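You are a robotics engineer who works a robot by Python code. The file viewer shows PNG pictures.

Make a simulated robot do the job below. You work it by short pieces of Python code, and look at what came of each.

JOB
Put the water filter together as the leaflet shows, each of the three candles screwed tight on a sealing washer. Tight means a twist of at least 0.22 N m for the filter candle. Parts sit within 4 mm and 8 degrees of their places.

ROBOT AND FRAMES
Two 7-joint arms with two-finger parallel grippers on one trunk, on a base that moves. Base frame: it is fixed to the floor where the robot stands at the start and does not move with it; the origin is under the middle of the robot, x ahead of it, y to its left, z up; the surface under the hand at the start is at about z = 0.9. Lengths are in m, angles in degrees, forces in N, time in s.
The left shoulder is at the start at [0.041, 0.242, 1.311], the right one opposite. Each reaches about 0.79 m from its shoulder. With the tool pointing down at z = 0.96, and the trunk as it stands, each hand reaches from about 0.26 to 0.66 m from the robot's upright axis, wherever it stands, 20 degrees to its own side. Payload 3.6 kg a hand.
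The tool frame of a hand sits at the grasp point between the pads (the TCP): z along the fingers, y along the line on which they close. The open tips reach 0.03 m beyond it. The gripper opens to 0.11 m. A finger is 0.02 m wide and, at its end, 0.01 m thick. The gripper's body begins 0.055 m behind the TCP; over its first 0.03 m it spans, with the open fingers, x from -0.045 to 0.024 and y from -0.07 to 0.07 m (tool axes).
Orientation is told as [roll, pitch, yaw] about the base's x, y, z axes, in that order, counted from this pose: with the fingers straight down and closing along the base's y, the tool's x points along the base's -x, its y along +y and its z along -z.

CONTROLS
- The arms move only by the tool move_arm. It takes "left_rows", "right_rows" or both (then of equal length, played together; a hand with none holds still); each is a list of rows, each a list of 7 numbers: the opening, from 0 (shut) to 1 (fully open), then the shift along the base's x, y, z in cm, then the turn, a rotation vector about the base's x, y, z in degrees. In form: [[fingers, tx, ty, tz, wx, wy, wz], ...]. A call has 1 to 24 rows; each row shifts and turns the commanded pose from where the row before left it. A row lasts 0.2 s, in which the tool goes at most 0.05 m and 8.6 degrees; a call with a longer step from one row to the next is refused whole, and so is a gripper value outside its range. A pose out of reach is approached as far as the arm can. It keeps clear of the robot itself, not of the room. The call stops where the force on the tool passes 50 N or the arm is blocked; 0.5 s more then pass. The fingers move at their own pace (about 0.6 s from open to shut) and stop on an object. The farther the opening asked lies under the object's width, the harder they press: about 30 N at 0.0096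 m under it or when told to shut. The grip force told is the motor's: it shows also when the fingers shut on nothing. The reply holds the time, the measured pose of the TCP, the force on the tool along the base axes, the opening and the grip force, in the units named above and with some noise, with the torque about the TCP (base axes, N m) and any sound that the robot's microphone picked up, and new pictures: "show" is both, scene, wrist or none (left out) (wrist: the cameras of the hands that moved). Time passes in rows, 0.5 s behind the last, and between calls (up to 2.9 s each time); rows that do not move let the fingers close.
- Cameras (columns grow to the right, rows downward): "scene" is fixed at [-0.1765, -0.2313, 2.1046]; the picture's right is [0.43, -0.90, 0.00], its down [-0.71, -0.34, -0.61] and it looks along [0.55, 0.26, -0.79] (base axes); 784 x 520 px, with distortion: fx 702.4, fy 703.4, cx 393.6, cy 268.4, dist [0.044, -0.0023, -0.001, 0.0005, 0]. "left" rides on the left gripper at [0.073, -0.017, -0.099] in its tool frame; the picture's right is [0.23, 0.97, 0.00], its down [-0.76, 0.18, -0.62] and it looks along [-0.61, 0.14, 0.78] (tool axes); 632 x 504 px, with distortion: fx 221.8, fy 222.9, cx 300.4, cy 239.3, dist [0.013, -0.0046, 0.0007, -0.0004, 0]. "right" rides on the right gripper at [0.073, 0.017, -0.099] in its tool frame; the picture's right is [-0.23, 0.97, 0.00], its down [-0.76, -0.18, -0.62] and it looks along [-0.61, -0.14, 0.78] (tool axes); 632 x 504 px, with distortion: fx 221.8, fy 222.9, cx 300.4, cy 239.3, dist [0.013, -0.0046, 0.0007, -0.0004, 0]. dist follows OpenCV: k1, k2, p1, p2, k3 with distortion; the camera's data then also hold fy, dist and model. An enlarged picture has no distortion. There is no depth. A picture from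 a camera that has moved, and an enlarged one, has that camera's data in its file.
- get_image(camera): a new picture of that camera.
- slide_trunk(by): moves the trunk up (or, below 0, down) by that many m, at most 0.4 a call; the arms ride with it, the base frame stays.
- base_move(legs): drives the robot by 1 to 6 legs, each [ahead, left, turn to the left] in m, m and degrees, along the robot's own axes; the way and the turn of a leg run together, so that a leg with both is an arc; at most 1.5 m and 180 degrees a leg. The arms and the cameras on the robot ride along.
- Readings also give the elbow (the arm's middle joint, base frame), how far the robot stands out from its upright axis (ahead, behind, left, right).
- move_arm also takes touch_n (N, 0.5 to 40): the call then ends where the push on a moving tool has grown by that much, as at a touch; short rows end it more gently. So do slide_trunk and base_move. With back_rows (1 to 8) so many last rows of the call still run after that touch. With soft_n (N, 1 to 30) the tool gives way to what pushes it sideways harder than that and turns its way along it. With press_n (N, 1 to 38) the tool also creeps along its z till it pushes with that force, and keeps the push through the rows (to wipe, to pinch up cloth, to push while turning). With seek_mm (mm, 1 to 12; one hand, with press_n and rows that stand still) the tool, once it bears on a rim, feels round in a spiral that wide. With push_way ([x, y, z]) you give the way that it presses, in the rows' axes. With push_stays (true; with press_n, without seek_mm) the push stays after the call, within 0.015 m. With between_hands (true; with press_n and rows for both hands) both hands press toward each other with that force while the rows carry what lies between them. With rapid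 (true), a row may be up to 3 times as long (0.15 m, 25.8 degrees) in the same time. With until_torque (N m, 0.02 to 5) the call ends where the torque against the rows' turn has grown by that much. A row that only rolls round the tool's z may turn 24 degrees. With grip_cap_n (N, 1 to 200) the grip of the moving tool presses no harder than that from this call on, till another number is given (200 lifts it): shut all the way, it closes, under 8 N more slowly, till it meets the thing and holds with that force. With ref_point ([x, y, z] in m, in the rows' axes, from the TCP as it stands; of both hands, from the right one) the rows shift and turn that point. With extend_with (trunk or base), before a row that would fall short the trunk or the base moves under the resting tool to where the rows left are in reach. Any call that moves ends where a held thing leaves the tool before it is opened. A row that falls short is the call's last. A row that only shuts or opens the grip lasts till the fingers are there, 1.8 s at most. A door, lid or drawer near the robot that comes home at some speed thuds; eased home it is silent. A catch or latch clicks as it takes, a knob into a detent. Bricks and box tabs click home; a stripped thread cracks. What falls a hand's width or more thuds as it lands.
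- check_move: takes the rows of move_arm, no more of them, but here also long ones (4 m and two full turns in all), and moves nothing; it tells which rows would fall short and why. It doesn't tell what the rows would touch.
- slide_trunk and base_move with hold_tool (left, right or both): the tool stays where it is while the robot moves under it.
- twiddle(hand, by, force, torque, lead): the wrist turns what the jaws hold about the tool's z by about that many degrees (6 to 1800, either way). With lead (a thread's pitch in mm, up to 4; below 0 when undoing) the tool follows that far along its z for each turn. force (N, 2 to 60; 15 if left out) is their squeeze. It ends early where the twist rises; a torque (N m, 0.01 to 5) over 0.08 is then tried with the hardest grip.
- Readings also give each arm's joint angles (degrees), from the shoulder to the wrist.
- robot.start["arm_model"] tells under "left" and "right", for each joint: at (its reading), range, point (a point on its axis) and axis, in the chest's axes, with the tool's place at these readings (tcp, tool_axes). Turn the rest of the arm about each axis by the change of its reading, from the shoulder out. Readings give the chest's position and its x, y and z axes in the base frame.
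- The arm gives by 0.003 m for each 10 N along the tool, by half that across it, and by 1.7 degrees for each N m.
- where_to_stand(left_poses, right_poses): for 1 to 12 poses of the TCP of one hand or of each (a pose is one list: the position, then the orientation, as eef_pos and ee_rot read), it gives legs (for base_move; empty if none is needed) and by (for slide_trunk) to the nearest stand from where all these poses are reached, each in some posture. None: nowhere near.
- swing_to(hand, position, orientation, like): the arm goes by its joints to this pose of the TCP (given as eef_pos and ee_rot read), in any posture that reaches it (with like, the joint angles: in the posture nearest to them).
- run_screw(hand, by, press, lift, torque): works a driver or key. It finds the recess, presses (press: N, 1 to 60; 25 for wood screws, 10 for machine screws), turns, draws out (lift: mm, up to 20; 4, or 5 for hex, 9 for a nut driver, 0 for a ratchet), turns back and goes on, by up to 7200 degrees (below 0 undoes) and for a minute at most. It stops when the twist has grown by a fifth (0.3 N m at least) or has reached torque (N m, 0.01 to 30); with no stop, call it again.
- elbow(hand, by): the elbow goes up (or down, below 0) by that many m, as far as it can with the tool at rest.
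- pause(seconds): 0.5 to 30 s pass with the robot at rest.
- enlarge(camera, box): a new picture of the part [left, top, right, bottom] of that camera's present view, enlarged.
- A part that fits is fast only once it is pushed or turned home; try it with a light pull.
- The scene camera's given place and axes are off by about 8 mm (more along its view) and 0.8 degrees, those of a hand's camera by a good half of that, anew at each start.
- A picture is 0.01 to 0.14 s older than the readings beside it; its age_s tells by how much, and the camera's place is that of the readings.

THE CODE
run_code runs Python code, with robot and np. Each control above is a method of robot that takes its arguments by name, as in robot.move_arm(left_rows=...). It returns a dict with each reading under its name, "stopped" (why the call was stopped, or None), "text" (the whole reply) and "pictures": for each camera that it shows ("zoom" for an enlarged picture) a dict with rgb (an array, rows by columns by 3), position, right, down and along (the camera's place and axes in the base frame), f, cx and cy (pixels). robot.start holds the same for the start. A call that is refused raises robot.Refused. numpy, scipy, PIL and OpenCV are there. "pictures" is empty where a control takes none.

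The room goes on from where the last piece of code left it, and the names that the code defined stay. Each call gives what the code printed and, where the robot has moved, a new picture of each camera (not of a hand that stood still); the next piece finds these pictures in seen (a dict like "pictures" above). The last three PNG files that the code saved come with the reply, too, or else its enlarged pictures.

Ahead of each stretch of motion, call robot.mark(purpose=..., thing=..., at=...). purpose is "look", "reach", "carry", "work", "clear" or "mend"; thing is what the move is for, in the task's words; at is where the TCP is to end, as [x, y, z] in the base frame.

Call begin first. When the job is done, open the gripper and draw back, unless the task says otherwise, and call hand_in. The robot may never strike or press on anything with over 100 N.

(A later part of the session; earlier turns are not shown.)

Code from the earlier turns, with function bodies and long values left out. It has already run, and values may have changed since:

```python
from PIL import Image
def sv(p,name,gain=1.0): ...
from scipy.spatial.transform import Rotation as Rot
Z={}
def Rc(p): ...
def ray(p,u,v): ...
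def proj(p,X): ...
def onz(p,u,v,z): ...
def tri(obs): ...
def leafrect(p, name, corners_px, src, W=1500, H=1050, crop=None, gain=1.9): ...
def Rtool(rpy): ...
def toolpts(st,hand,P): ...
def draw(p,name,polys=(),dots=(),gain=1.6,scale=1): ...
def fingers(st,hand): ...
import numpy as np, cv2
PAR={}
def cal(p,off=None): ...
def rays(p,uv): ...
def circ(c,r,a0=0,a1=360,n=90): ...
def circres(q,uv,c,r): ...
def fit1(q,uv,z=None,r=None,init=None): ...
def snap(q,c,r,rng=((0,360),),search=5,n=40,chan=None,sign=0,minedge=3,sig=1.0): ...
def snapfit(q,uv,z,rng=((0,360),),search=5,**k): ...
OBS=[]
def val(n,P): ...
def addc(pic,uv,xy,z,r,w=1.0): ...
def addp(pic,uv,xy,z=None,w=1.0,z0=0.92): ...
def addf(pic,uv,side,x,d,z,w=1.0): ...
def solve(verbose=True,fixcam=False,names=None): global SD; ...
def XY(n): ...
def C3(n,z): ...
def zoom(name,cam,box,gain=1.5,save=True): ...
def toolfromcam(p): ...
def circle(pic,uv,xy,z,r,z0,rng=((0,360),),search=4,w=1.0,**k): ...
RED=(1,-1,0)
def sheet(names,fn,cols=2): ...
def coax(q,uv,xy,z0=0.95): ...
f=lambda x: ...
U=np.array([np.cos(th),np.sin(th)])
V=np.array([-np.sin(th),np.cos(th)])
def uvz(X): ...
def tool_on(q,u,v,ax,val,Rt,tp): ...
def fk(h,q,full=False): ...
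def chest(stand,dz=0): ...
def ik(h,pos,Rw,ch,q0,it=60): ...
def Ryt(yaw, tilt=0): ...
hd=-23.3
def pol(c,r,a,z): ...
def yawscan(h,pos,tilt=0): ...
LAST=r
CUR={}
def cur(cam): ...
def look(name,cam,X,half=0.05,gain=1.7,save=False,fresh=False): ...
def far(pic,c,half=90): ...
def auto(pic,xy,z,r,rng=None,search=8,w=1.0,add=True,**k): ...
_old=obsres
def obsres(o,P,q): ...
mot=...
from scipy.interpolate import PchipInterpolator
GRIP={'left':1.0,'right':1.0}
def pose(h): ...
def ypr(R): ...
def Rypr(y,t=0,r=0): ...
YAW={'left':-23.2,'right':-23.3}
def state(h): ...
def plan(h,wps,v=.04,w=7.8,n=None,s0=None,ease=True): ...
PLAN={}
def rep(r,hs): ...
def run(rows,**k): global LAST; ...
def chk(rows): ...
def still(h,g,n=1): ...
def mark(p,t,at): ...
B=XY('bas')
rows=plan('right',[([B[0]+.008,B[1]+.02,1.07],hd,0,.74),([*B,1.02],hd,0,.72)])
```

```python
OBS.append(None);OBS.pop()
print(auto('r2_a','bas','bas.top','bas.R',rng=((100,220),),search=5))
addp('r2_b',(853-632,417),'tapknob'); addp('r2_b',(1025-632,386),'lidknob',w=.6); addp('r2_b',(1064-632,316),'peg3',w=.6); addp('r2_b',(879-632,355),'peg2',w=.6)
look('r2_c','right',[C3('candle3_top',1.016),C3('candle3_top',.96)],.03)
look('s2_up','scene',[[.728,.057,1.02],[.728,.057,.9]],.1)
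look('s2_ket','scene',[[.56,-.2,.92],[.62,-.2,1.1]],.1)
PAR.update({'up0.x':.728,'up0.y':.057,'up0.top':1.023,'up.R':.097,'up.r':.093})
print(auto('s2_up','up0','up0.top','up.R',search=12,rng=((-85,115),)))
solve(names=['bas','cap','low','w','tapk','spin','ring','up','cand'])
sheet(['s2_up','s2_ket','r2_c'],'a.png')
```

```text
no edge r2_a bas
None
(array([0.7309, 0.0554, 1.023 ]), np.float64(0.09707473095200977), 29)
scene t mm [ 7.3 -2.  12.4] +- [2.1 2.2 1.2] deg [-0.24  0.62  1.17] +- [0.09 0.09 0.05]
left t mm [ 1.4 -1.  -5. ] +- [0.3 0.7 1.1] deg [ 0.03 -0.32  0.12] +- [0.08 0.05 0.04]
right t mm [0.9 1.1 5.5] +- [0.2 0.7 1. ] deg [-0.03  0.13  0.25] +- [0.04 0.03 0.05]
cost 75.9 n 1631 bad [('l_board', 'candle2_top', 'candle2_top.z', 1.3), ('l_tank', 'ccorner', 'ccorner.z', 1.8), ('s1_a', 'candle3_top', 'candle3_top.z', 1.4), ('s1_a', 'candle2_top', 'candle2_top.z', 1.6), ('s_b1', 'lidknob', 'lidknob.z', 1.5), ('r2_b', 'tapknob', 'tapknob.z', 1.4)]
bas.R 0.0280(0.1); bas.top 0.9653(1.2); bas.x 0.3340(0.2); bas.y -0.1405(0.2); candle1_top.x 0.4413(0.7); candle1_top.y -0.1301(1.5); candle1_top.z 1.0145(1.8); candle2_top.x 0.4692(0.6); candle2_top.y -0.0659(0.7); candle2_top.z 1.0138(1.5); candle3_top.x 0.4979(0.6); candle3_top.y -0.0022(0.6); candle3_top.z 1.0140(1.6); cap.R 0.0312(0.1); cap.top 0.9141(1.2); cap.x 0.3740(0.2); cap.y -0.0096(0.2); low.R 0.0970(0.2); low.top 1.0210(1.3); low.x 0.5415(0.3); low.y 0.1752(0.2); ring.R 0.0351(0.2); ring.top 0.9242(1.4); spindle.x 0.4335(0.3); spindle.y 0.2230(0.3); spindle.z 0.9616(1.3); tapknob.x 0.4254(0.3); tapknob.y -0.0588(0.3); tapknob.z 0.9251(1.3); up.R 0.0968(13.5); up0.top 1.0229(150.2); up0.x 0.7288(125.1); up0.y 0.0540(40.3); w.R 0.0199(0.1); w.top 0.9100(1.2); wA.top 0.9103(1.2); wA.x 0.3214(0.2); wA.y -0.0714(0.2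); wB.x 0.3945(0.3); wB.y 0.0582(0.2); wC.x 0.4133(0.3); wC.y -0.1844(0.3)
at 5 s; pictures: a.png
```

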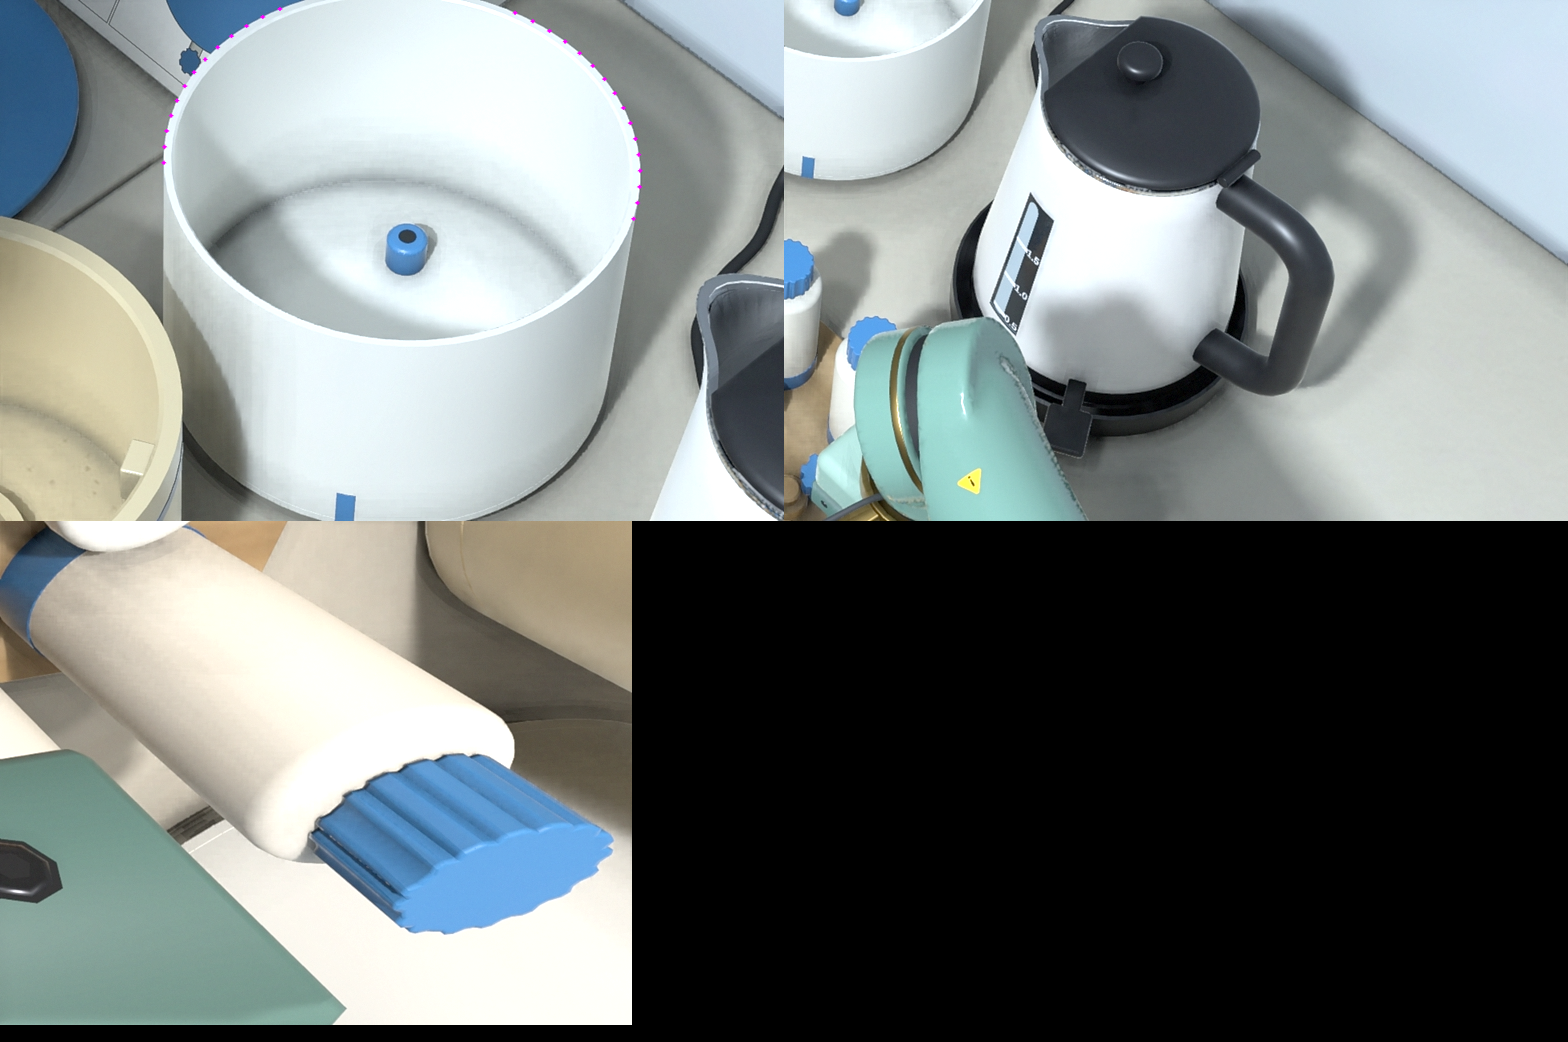

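```python
addp('s2_up',(407,236),'p0',z='post.top0',w=1.5); addp('s2_up',(345,507),'mark')
addp('r2_c',(505,878-521),'candle3_top',w=.6)
print(auto('s2_up','up0','up0.top','up.R',search=4,rng=((130,260),),sign=-1))
print(auto('r1_up','up0','up0.top','up.R',search=10,rng=((190,265),)))
print(auto('l1_up','up0','up0.top','up.R',search=10,rng=((70,170),),sign=-1))
solve(names=['bas','low','up','p0','post','mark','ring'])
sheet(['s2_up','r1_up','l1_up'],'a.png')
B=XY('bas'); zg=PAR['bas.top']+.010
mark('reach','mineral basket',[*B,zg])
rows=plan('right',[([*B,zg],hd,0,.70)],v=.025)+still('right',.45,1)
r=run({'right':rows})
```

```text
(array([0.7294, 0.0541, 1.0229]), np.float64(0.09684201415709026), 40)
(array([0.7309, 0.0557, 1.0229]), np.float64(0.09679418490806374), 7)
(array([0.7297, 0.0463, 1.0229]), np.float64(0.09694363762346093), 32)
scene t mm [ 5.4 -1.3 11.7] +- [2.  2.  1.2] deg [-0.22  0.69  1.07] +- [0.09 0.08 0.05]
left t mm [ 1.5 -1.1 -4.8] +- [0.3 0.7 1.1] deg [ 0.07 -0.3   0.09] +- [0.08 0.05 0.04]
right t mm [0.7 0.9 6. ] +- [0.2 0.7 1. ] deg [-0.    0.13  0.25] +- [0.04 0.03 0.05]
cost 118.8 n 1716 bad [('l_board', 'candle2_top', 'candle2_top.z', 1.4), ('l_tank', 'ccorner', 'ccorner.z', 1.9), ('s1_a', 'candle3_top', 'candle3_top.z', 1.4), ('s1_a', 'candle2_top', 'candle2_top.z', 1.6), ('s_b1', 'lidknob', 'lidknob.z', 1.6), ('s1_ring', 'f', 'f.z', 1.3), ('r2_b', 'tapknob', 'tapknob.z', 1.5), ('r1_up', 'up0', 'up0.top', 3.8)]
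bas.R 0.0280(0.1); bas.top 0.9649(1.2); bas.x 0.3340(0.2); bas.y -0.1407(0.2); low.R 0.0971(0.2); low.top 1.0203(1.3); low.x 0.5416(0.3); low.y 0.1752(0.2); mark.x 0.6287(1.6); mark.y 0.0333(0.5); mark.z 0.9186(2.6); p0.x 0.7682(1.2); p0.y 0.0612(0.5); post.top0 0.9274(1.8); ring.R 0.0351(0.2); ring.top 0.9235(1.4); up.R 0.0959(0.1); up0.top 1.0304(1.4); up0.x 0.7231(0.5); up0.y 0.0526(0.3)
right tcp [ 0.3345 -0.1407  0.9747] ypr [-22.9   0.1  -0.1] F [0.0, 0.5, 1.0] T [0.02, 0.02, 0.0] w 0.056 g 20.6 q [77.0, 62.2, -101.0, 123.5, -136.8, 87.5, -140.7]
t 6.1 stopped: None ["right joints allow a turn about the tool's z of: [340.0, -50.0]"]
at 6 s; pictures: scene, right, a.png
```

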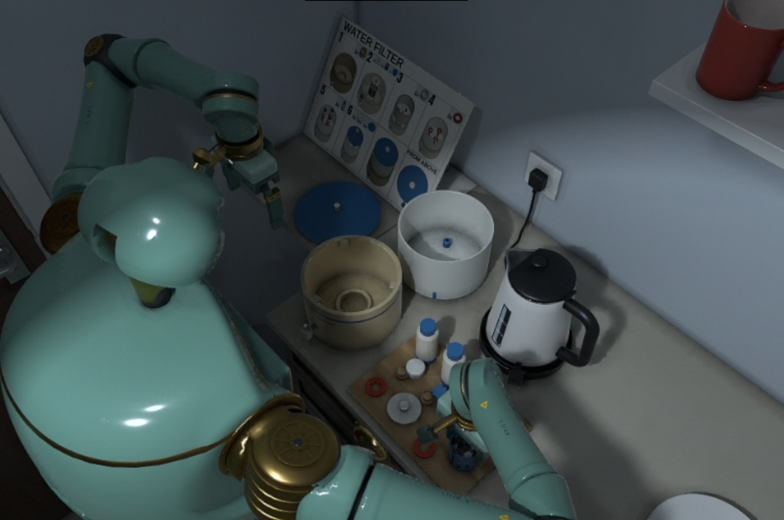

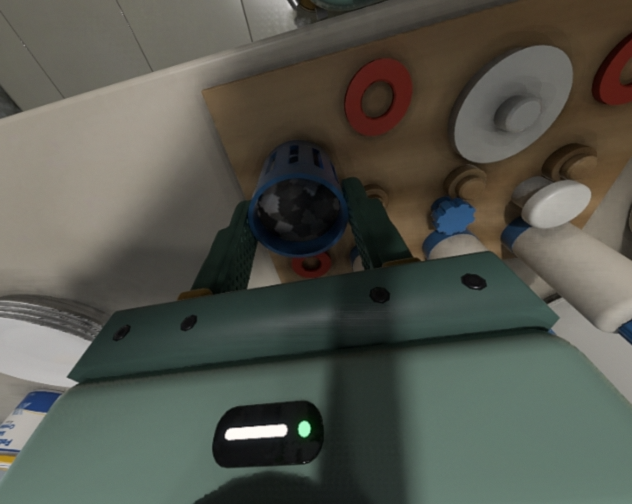

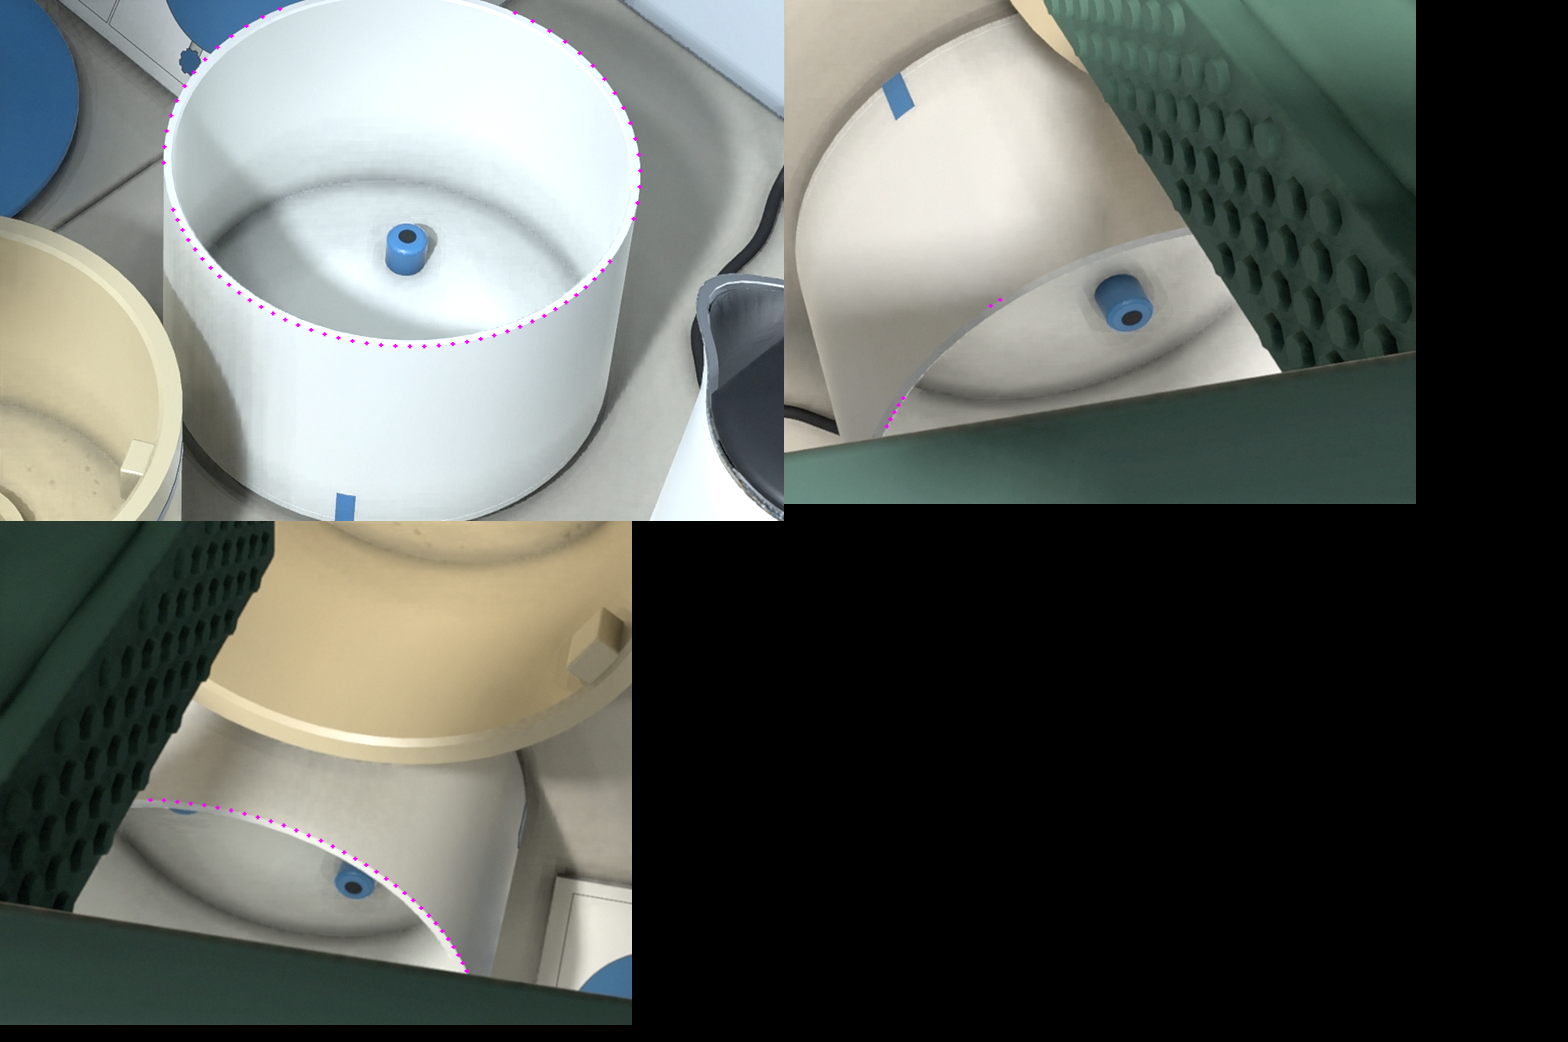

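```python
OBS[:]=[o for o in OBS if o['pic']!='r1_up' or o['k']!='c']; solve(verbose=False)
look('r3_a','right',[np.r_[B,.965]],.035)
q=cal(Z['r3_a']); e=snap(q,np.r_[B,PAR['bas.top']],.028,((-80,20),(110,210)),8); print(fit1(q,e,z=PAR['bas.top']),np.abs(circres(q,e,*fit1(q,e,z=PAR['bas.top']))).max())
RB=np.array([0.1237,0.2397])
def RF(a,l,z): return np.r_[RB+a*U+l*V,z]
L=XY('low'); print(L)
def W(u,v,z): return np.r_[u*U+v*V,z]
print(uvz(np.r_[B,0]),uvz(np.r_[L,0]))
rr=plan('right',[(W(.362,.012,1.03),hd,0,None),(W(.366,.13,1.11),hd,0,None),(W(.41,.33,1.125),hd,0,None),([*L,1.085],hd,0,None),([*L,1.03],hd,0,None)])
print(np.array([uvz(y) for y in PLAN['right']]))
rl=plan('left',[(RF(.42,.31,1.22),hd+20,0,.6)],v=.03)
chk({'right':rr}); chk({'left':rl})
print(ik('left',RF(.42,.31,1.22),Ryt(hd+20),chest(np.r_[RB,hd]),LAST['left_joint angles']))
```

```text
(array([ 0.3341, -0.1408,  0.9654]), np.float64(0.02802835708127788)) 5.021245169898597
[0.5415 0.1752]
[0.362 0.003 0.   ] [0.428 0.375 0.   ]
[[0.363 0.003 0.975]
 [0.363 0.005 0.997]
 [0.362 0.014 1.034]
 [0.362 0.037 1.064]
 [0.362 0.067 1.086]
 [0.364 0.101 1.102]
 [0.367 0.138 1.111]
 [0.372 0.175 1.116]
 [0.379 0.212 1.119]
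 [0.387 0.249 1.122]
 [0.397 0.285 1.124]
 [0.407 0.322 1.125]
 [0.42  0.355 1.114]
 [0.428 0.375 1.085]
 [0.428 0.375 1.047]
 [0.428 0.375 1.03 ]]
{'right': 15} every row is in reach
{'left': 7} every row is in reach
(array([ 109.7186,   61.2507,  -92.1057,  108.6262, -121.1478,  122.8854, -154.4458]), np.float64(9.21708852663232e-05), array([0.5146, 0.6179, 1.3591]))
at 6 s; pictures: scene, 082_zoom.png
```

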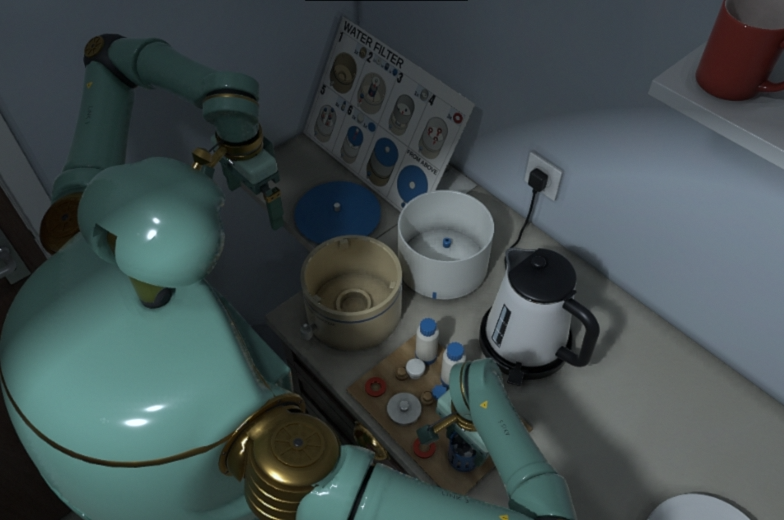

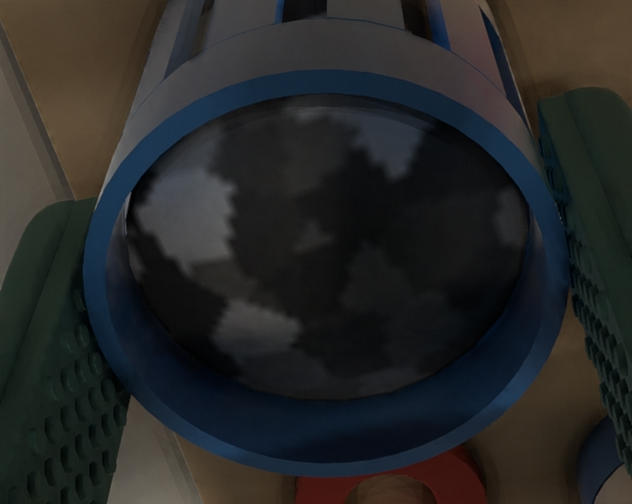

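```python
mark('carry','mineral basket',[*L,.982])
rr=plan('right',[(W(.362,.012,1.03),hd,0,None),(W(.366,.13,1.11),hd,0,None),(W(.41,.33,1.125),hd,0,None),([*L,1.085],hd,0,None),([*L,1.018],hd,0,None)])
r=run({'right':rr,'left':rl})
look('r4_a','right',[np.r_[L,.924],np.r_[L,1.0]],.04)
look('l4_a','left',[np.r_[L,.924],np.r_[L,1.02]],.1)
look('s4_a','scene',[np.r_[L,.924],np.r_[L,1.02]],.1)
tp,Rt=pose('right')
ims=[]
for n in('r4_a','l4_a'):
    q=cal(Z[n]); ims.append(draw(q,None,[proj(q,circ(C3('low','ring.top'),PAR['ring.R'])),proj(q,circ(C3('low','low.top'),PAR['low.R'])),proj(q,circ(tp+[0,0,-.071],.028))],gain=2.2))
Image.fromarray(np.hstack(ims)).save('a.png')
```

```text
right tcp [0.5421 0.1744 1.0167] ypr [-23.5  -0.    0. ] F [-0.6, 0.2, -2.4] T [0.05, 0.02, 0.0] w 0.056 g 17.6 q [81.4, -6.9, -95.1, 74.1, -131.4, 100.1, -128.4]
left tcp [0.6317 0.3575 1.2215] ypr [-3.5  0.3  0.1] F [-0.4, 0.1, -0.2] T [-0.01, 0.0, -0.03] w 0.0657 g 0.0 q [110.2, 61.1, -92.4, 109.1, -120.7, 123.0, -154.0]
t 9.6 stopped: None ["left joints allow a turn about the tool's z of: [20.0, -350.0]", "right joints allow a turn about the tool's z of: [310.0, -50.0]"]
at 10 s; pictures: scene, right, left, a.png
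```

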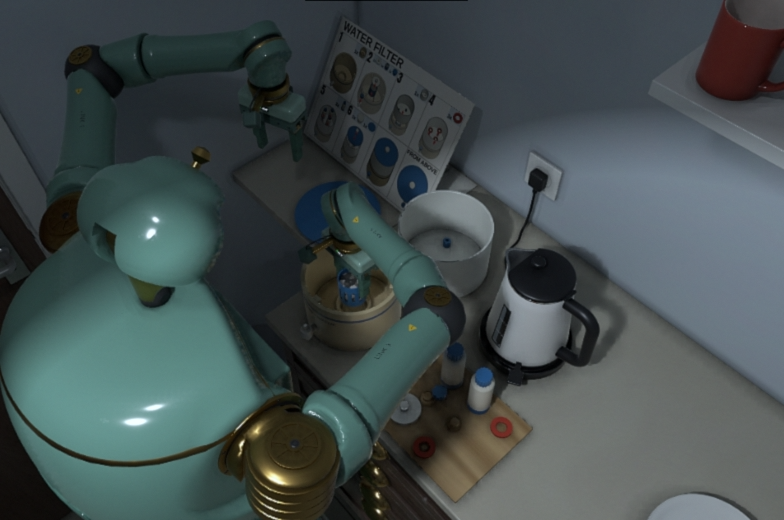

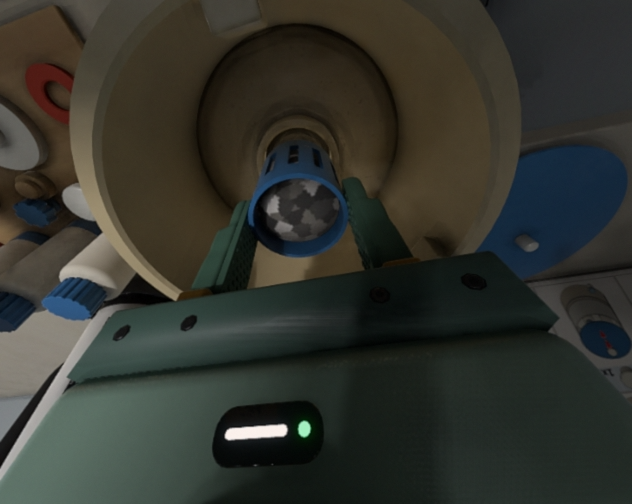

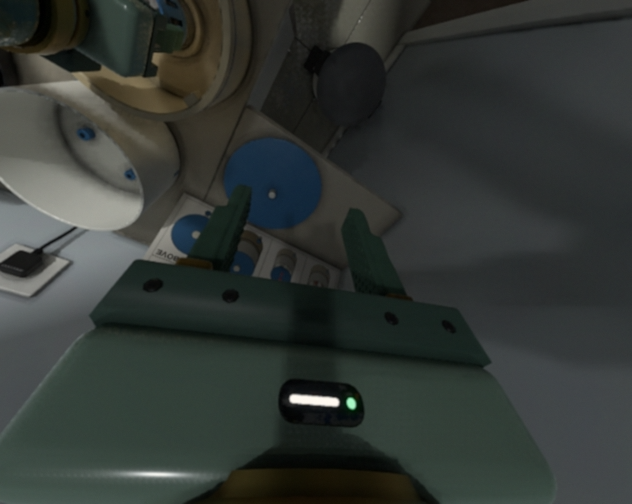

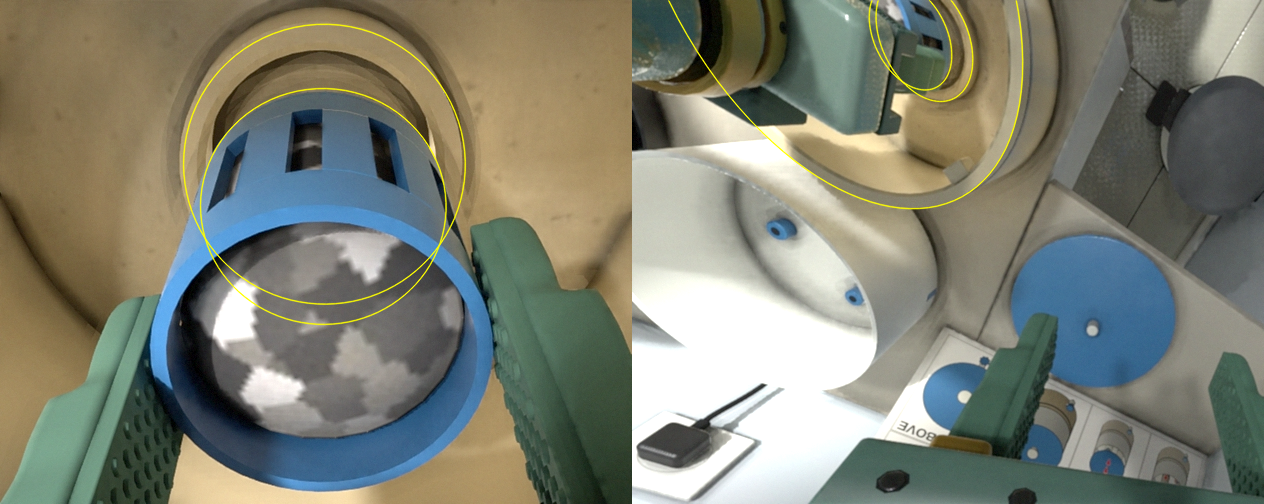

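```python
p=cur('right'); p['width']=.056; Z['r4_full']=p
print(auto('r4_full','low','low.top','low.R',rng=((-110,-45),(40,120)),search=3))
print(auto('l4_a','low','low.top','low.R',rng=((-50,30),),search=4))
look('l4_up','left',[[.723,.053,1.03],[.723,.053,.91]],.1); look('l4_lid','left',[[.759,.3235,.92]],.1)
print(auto('l4_up','up0','up0.top','up.R',rng=((-130,20),),search=4))
solve(names=['low','up','ring'])
sheet(['r4_full','l4_a','l4_up','l4_lid'],'a.png')
L=XY('low')
mark('carry','mineral basket',[*L,.981])
rows=plan('right',[([*L,.998],hd,0,None)],v=.012,ease=False)+[[GRIP['right'],0,0,-.4,0,0,0]]*7
r=run({'right':rows},touch_n=5)
```

```text
(array([0.5408, 0.1744, 1.0211]), np.float64(0.09805069390791897), 26)
(array([0.5412, 0.1747, 1.0211]), np.float64(0.09703029730151518), 25)
(array([0.7223, 0.0495, 1.0312]), np.float64(0.0959705399438097), 20)
scene t mm [ 8.3 -0.3 12.4] +- [1.8 1.9 1.1] deg [-0.15  0.56  1.15] +- [0.08 0.07 0.04]
left t mm [ 1.1 -0.9 -5.3] +- [0.3 0.7 1. ] deg [-0.03 -0.3   0.17] +- [0.04 0.04 0.03]
right t mm [0.9 1.3 5.3] +- [0.2 0.7 0.9] deg [-0.03  0.17  0.26] +- [0.03 0.02 0.03]
cost 90.9 n 1780 bad [('l_tank', 'ccorner', 'ccorner.z', 1.6), ('s1_a', 'candle3_top', 'candle3_top.z', 1.4), ('s1_a', 'candle2_top', 'candle2_top.z', 1.6), ('s_b1', 'lidknob', 'lidknob.z', 1.4), ('r2_b', 'tapknob', 'tapknob.z', 1.5)]
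low.R 0.0969(0.1); low.top 1.0220(1.2); low.x 0.5413(0.2); low.y 0.1752(0.2); ring.R 0.0350(0.2); ring.top 0.9255(1.3); up.R 0.0960(0.1); up0.top 1.0329(1.2); up0.x 0.7212(0.4); up0.y 0.0519(0.3)
right tcp [0.5417 0.1762 0.9783] ypr [-23.5  -0.    0.2] F [0.1, -0.6, -0.9] T [-0.02, -0.01, 0.03] w 0.056 g 18.2 q [77.5, -7.8, -97.4, 70.9, -132.5, 95.9, -127.9]
t 12.2 stopped: stopped in row 9 (right hand): the force on the tool changed by as much as was asked; the commanded pose now lies on the row's line, as far along as the tool got ["right joints allow a turn about the tool's z of: [310.0, -50.0]", "stopped in row 9 (right hand): the force on the tool changed by as much as was asked; the commanded pose now lies on the row's line, as far along as the tool got"]
at 12 s; pictures: scene, right, a.png
```

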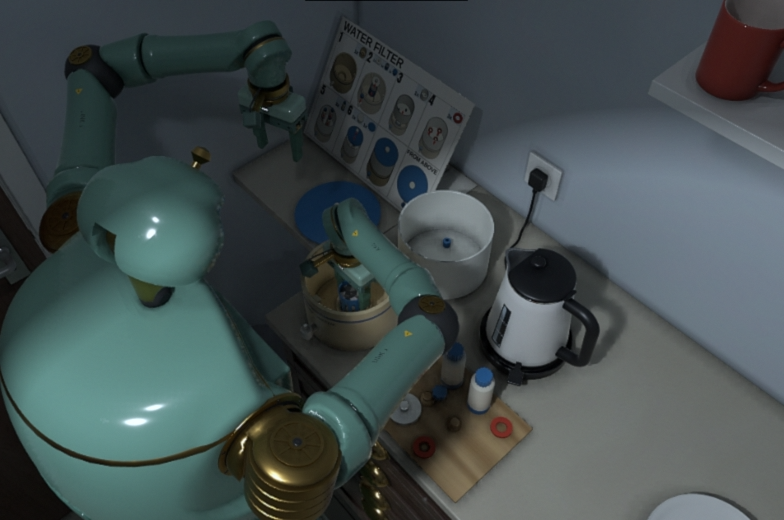

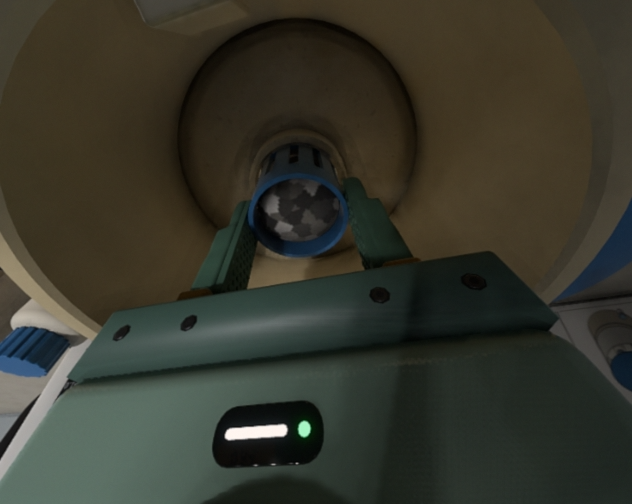

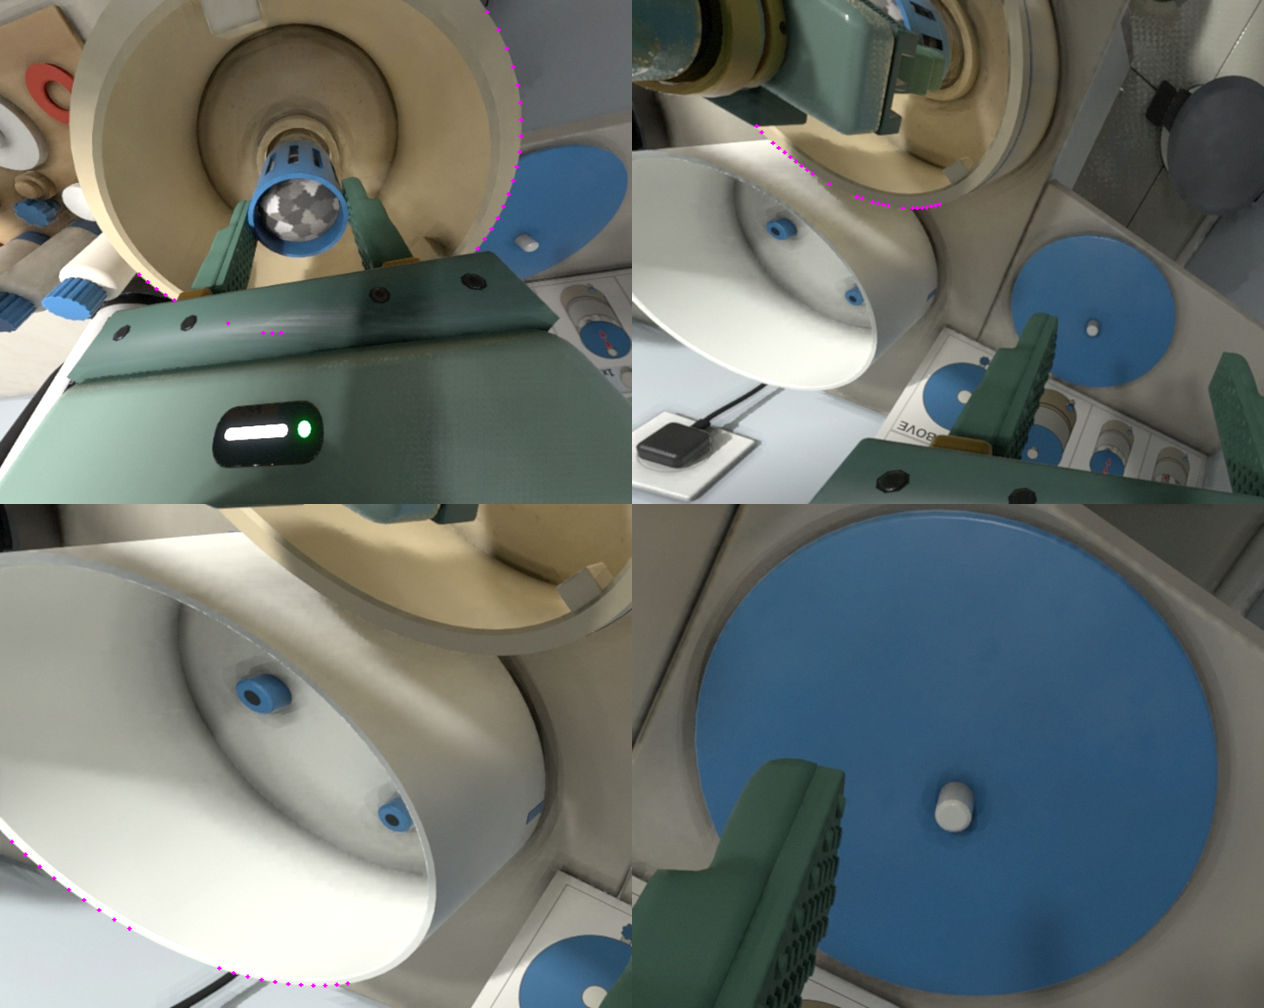

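```python
for o in OBS:
    if o['pic']=='r4_full': o['uv']=o['uv'][o['uv'][:,1]<305]
addp('l4_up',(393,820-504),'p0',z='post.top0',w=1.5); addp('l4_up',(252,697-504),'p2',z='post.top0',w=1.5); addp('l4_lid',(953-632,815-504),'stud',w=1.5); addp('l4_up',(535,813-504),'mark2',z='mark.z')
solve(verbose=False)
C=XY('cap'); print(C,PAR['cap.top'])
mark('clear','mineral basket',[*L,1.07])
r=run({'right':still('right',.66,1)+plan('right',[([*L,1.05],hd,0,.66)],ease=False)[:0]}) if False else None
GRIP['right']=.66
rows=still('right',.66,1)+plan('right',[([*L,1.045],hd,0,.66),(W(.40,.31,1.085),hd,0,.55),(W(.352,.18,1.05),hd,0,.42),([*C,.985],hd,0,.36)])
print(np.array([uvz(y) for y in PLAN['right']]))
mark('reach','basket cap',[*C,.947])
r=run({'right':rows})
look('r5_a','right',[C3('cap','cap.top')],.04)
print(auto('r5_a','cap','cap.top','cap.R'))
look('s5_a','scene',[np.r_[L,.93],np.r_[L,.97]],.05); look('l5_a','left',[np.r_[L,.93],np.r_[L,.97]],.05);look('r5_b','right',[C3('tapknob',.926)],.03)
sheet(['r5_a','r5_b','s5_a','l5_a'],'a.png')
```

```text
[ 0.3742 -0.0094] 0.914408681495224
[[0.428 0.376 0.978]
 [0.428 0.376 1.001]
 [0.428 0.375 1.038]
 [0.42  0.358 1.067]
 [0.407 0.326 1.082]
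 [0.393 0.292 1.084]
 [0.379 0.258 1.079]
 [0.366 0.224 1.07 ]
 [0.355 0.191 1.056]
 [0.349 0.163 1.033]
 [0.347 0.146 1.001]
 [0.347 0.139 0.985]]
right tcp [ 0.3721 -0.009   0.9868] ypr [-23.1  -0.3  -0.2] F [-0.2, 0.8, 0.4] T [-0.04, -0.01, 0.0] w 0.0405 g 0.0 q [78.3, 38.4, -101.5, 124.3, -141.1, 95.9, -120.0]
t 15.3 stopped: None ["right joints allow a turn about the tool's z of: [310.0, -80.0]"]
(array([ 0.3739, -0.0095,  0.9144]), np.float64(0.03131897604619473), 34)
at 15 s; pictures: scene, right, a.png
```

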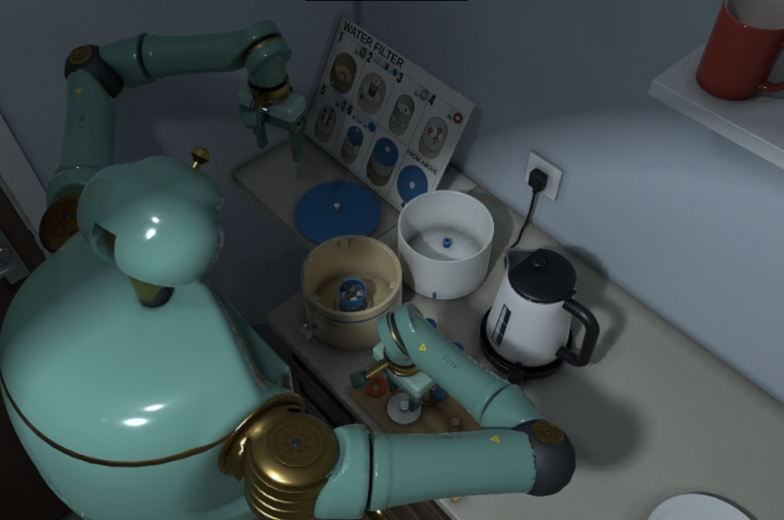

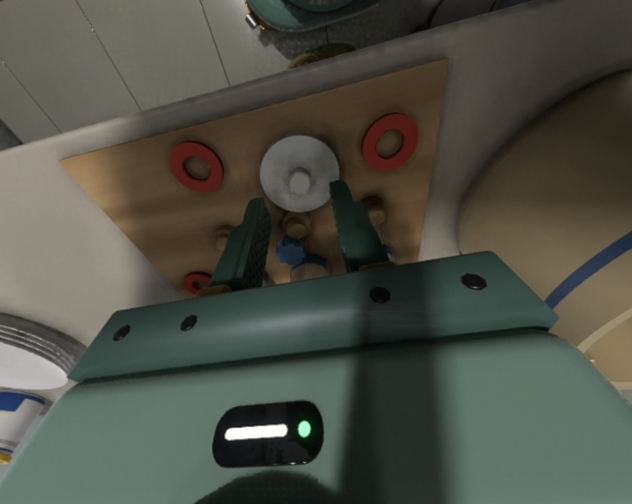

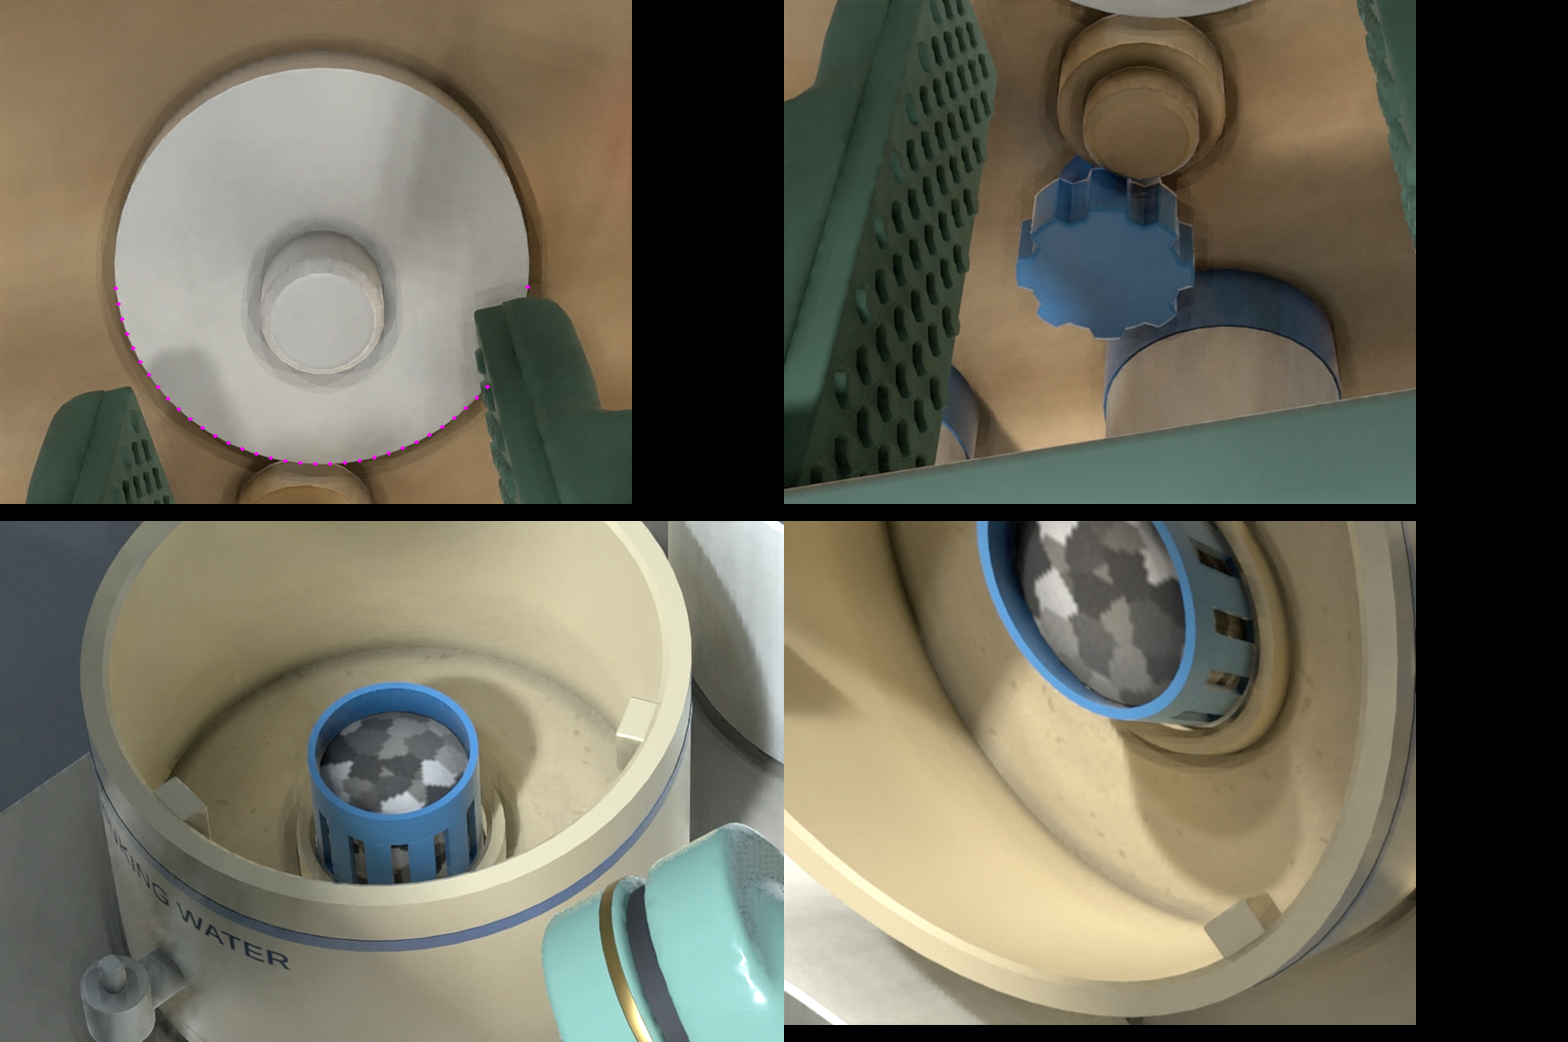

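```python
print(state('right'))
PAR.update({'bas2.x':L[0],'bas2.y':L[1],'bas2.top':.969})
print(auto('s5_a','bas2','bas2.top','bas.R',rng=((-70,110),),search=6))
print(auto('l5_a','bas2','bas2.top','bas.R',rng=((-100,-10),),search=8))
print(auto('r5_a','cap','cap.top','cap.R',rng=((90,240),),search=4,sign=-1))
addp('r5_b',(1106-784,273),'tapknob',w=1.5); addp('r5_b',(1141-784,131),'peg2')
solve(names=['cap','bas2','tapk','peg2','low'])
q=cal(Z['r5_a'])
print('cap knob',coax(q,[(261,312),(322,374),(384,312),(275,352),(368,352)],XY('cap'),.925), 'knob foot',coax(q,[(263,285),(285,243),(322,231),(360,243),(383,285)],XY('cap'),.915))
print('disc lower edge',coax(q,[(170,125),(240,73),(322,58),(420,80),(490,140)],XY('cap'),.91))
q=cal(Z['r5_b'])
for uv in[(1194,272),(1018,270),(1108,338),(1172,320),(1043,320)]: print(np.linalg.norm(onz(q,uv[0]-784,uv[1],PAR['tapknob.z'])[:2]-XY('tapknob')),end=' ')
for uv in[(1194,272),(1018,270),(1108,338),(1172,320),(1043,320)]: d=onz(q,uv[0]-784,uv[1],PAR['tapknob.z'])[:2]-XY('tapknob'); print(np.degrees(np.arctan2(d[1],d[0])),end=' ')
```

```text
[  0.3721  -0.009    0.9868 -23.0759  -0.2519  -0.1767]
(array([0.5423, 0.1749, 0.969 ]), np.float64(0.026464889830268283), 28)
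(array([0.5404, 0.1754, 0.969 ]), np.float64(0.027954408408949367), 40)
(array([ 0.374 , -0.0095,  0.9144]), np.float64(0.03130307023749611), 39)
scene t mm [ 8.1 -0.2 12.3] +- [1.8 1.9 1.1] deg [-0.15  0.57  1.11] +- [0.08 0.07 0.04]
left t mm [ 1.  -0.8 -5.3] +- [0.3 0.7 1. ] deg [-0.01 -0.29  0.14] +- [0.04 0.04 0.03]
right t mm [1.  1.4 5.4] +- [0.2 0.7 0.9] deg [-0.02  0.16  0.24] +- [0.02 0.02 0.02]
cost 109.9 n 1936 bad [('l_tank', 'ccorner', 'ccorner.z', 1.6), ('s1_a', 'candle3_top', 'candle3_top.z', 1.4), ('s1_a', 'candle2_top', 'candle2_top.z', 1.5), ('s_b1', 'lidknob', 'lidknob.z', 1.4)]
bas2.top 0.9682(1.2); bas2.x 0.5407(0.3); bas2.y 0.1746(0.2); cap.R 0.0313(0.1); cap.top 0.9144(1.1); cap.x 0.3741(0.2); cap.y -0.0095(0.2); low.R 0.0969(0.1); low.top 1.0221(1.2); low.x 0.5412(0.2); low.y 0.1752(0.2); peg2.x 0.4108(0.4); peg2.y -0.0405(0.4); peg2.z 0.9199(1.3); tapknob.x 0.4257(0.3); tapknob.y -0.0586(0.3); tapknob.z 0.9263(1.2)
cap knob (array([0.9249, 0.0089]), np.float64(1.0)) knob foot (array([0.9152, 0.0091]), np.float64(1.4))
disc lower edge (array([0.9102, 0.0315]), np.float64(2.3))
0.01399513478836913 0.013827604666101459 0.0151018949187842 0.015210863681517072 0.015147971463889232 52.275207789653244 -127.09735910404882 -36.44668837711321 7.4950805765848845 -80.32846230909603
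at 15 s; pictures: none, as the robot has not moved
```

```python
C=XY('cap')
rows=plan('right',[([*C,.9468],hd,0,.30)],v=.02)+still('right',.11,1)
r=run({'right':rows})
look('r6_a','right',[C3('cap','cap.top')],.04)
print(auto('r6_a','cap','cap.top','cap.R',rng=((90,240),),search=6,sign=-1,add=False))
sheet(['r6_a'],'a.png',1)
```

```text
right tcp [ 0.3762 -0.0106  0.9472] ypr [-23.    0.1   0.2] F [1.1, 1.1, 5.0] T [0.01, -0.01, 0.0] w 0.0167 g 15.5 q [73.9, 37.4, -103.5, 119.5, -143.5, 91.1, -120.0]
t 17.4 stopped: None ["right joints allow a turn about the tool's z of: [310.0, -80.0]"]
(array([ 0.3735, -0.0086,  0.9144]), np.float64(0.030790862672920104), 16)
at 17 s; pictures: scene, right, a.png
```

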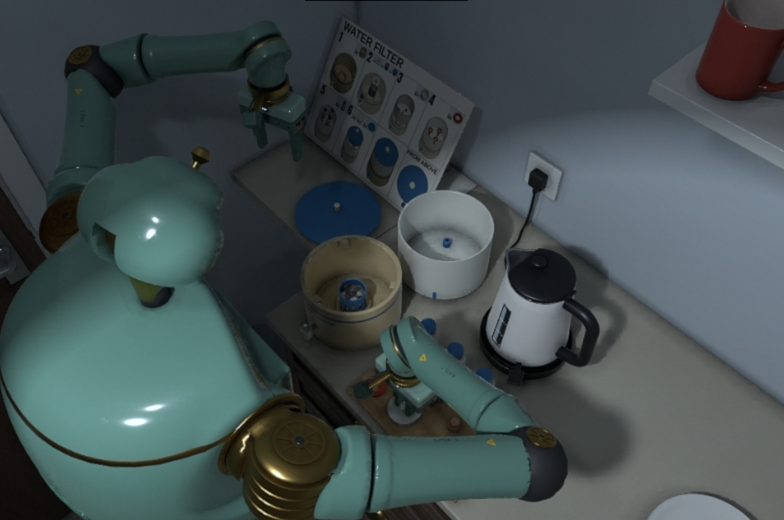

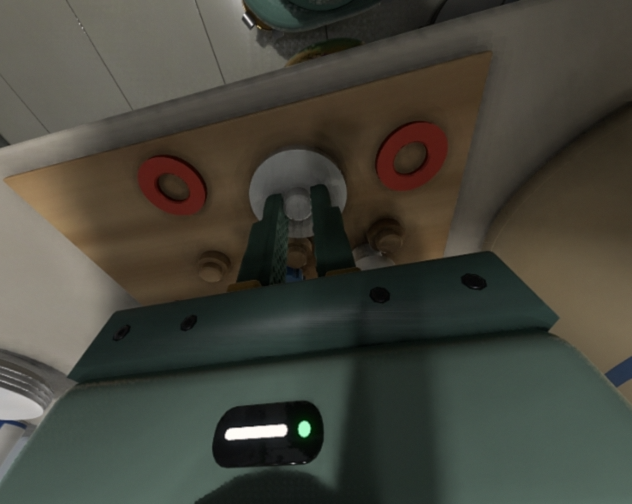

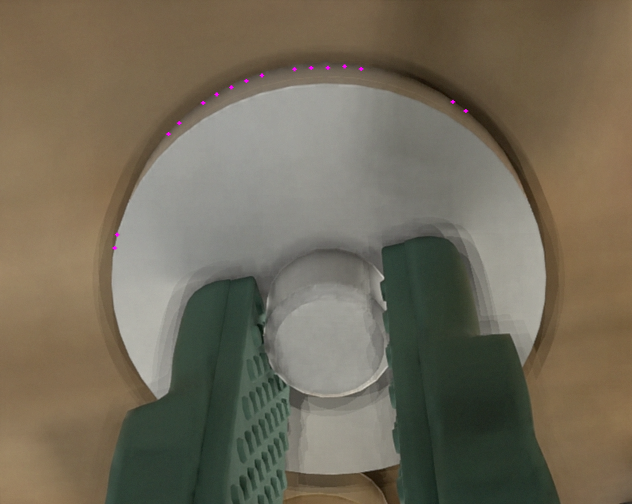

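```python
CMD={}
s=state('right'); CMD['right']=np.r_[s[:3]-[.0003,-.0004,.0015],-23.2,0,0]
s=state('left'); CMD['left']=np.r_[s[:3],-3.4,.1,0]
_plan=plan
def plan(h,wps,**k):
    k.setdefault('s0',CMD[h].copy()); return _plan(h,wps,**k)
def apply(c,rows):
    p=c[:3].copy(); R=Rypr(*c[3:]); y=c[3]
    for a in rows:
        p+=np.array(a[1:4])/100; R=Rot.from_rotvec(a[4:7],degrees=True).as_matrix()@R
        e=ypr(R); e[0]+=360*round((y-e[0])/360); y=e[0]
    return np.r_[p,e]
import re
def run(rows,**k):
    global LAST
    n=max(len(x) for x in rows.values())
    for h in rows: rows[h]=rows[h]+[[rows[h][-1][0]]+[0.]*6]*(n-len(rows[h]))
    for i in range(0,n,24):
        part={h:x[i:i+24] for h,x in rows.items()}
        r=robot.move_arm(**{h+'_rows':x for h,x in part.items()},**k); LAST=r
        m=re.search(r'row (\d+)',r['stopped'] or '')
        for h,x in part.items():
            if m and r['stopped']:
                j=int(m.group(1)); c0=apply(CMD[h],x[:j-1]) if j>1 else CMD[h]; c1=apply(c0,x[j-1:j]); YAW[h]=c1[3]; s=state(h)
                d=c1-c0; c=c1.copy()
                if np.linalg.norm(d[:3])>1e-6: u=d[:3]/np.linalg.norm(d[:3]); c[:3]=c0[:3]+u*((s[:3]-c0[:3])@u)
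                if abs(d[3])>.2: c[3]=s[3]
                CMD[h]=c; GRIP[h]=x[j-1][0]
            else:
                CMD[h]=apply(CMD[h],x); GRIP[h]=x[-1][0]; YAW[h]=CMD[h][3]
        if r['stopped']: break
    CUR.clear(); rep(r,rows)
    for h in rows:
        s=state(h); print(h,'m-cmd mm',np.round((s[:3]-CMD[h][:3])*1e3,1),np.round(s[3:]-CMD[h][3:],1))
    return r
def sync(h,ax=(0,1,2,3,4,5)):
    s=state(h)
    for i in ax: CMD[h][i]=s[i]
q=cal(Z['r6_a'])
e,c,rr=snapfit(q,[(112,285),(160,160),(330,84),(500,160),(546,275),(335,474)],PAR['cap.top'],((85,240),),4,sign=-1); print(c,rr,fit1(q,e,r=.0313,init=c))
tp,Rt=pose('right'); capoff=Rt.T@(c-tp); print(capoff)
B2=XY('bas2')*.5+XY('low')*.5
Rg=Ryt(hd); tgt=np.r_[B2,.9724]-Rg@capoff; print(tgt)
mark('carry','basket cap',tgt)
rows=plan('right',[(W(.349,.145,1.0),hd,0,None),(W(.357,.2,1.065),hd,0,None),(W(.405,.32,1.092),hd,0,None),([*tgt[:2],1.06],hd,0,None),([*tgt[:2],1.024],hd,0,None)])
print(np.array([uvz(y) for y in PLAN['right']]))
r=run({'right':rows})
look('r7_a','right',[np.r_[B2,.97],np.r_[B2,.99]],.04);look('s7_a','scene',[np.r_[B2,.97],np.r_[B2,.99]],.04)
tp,Rt=pose('right'); ims=[]
for n in('r7_a','s7_a'):
    q=cal(Z[n]); ims.append(draw(q,None,[proj(q,circ(np.r_[B2,PAR['bas2.top']],.028)),proj(q,circ(tp+Rt@capoff,.0313))],gain=2.0)[:504])
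Image.fromarray(np.hstack(ims)).save('a.png')
```

```text
[ 0.3754 -0.0102  0.9144] 0.031254314977681816 (array([ 0.3755, -0.0103,  0.9143]), 0.0313)
[ 0.0008 -0.0001  0.0327]
[0.5418 0.1747 1.0051]
[[0.349 0.139 0.946]
 [0.349 0.14  0.968]
 [0.349 0.147 1.006]
 [0.351 0.166 1.038]
 [0.356 0.195 1.063]
 [0.366 0.229 1.076]
 [0.38  0.263 1.085]
 [0.395 0.298 1.091]
 [0.41  0.333 1.09 ]
 [0.424 0.365 1.075]
 [0.428 0.375 1.041]
 [0.428 0.375 1.024]]
right tcp [0.5421 0.1754 1.0246] ypr [-23.4   0.4   0.2] F [-0.2, -0.7, -0.7] T [0.0, 0.01, 0.02] w 0.0167 g 15.1 q [82.8, -6.7, -95.5, 74.5, -129.6, 99.9, -128.1]
t 20.0 stopped: None ["right joints allow a turn about the tool's z of: [310.0, -50.0]"]
right m-cmd mm [0.3 0.7 0.6] [-0.1  0.4  0.2]
at 20 s; pictures: scene, right, a.png
```

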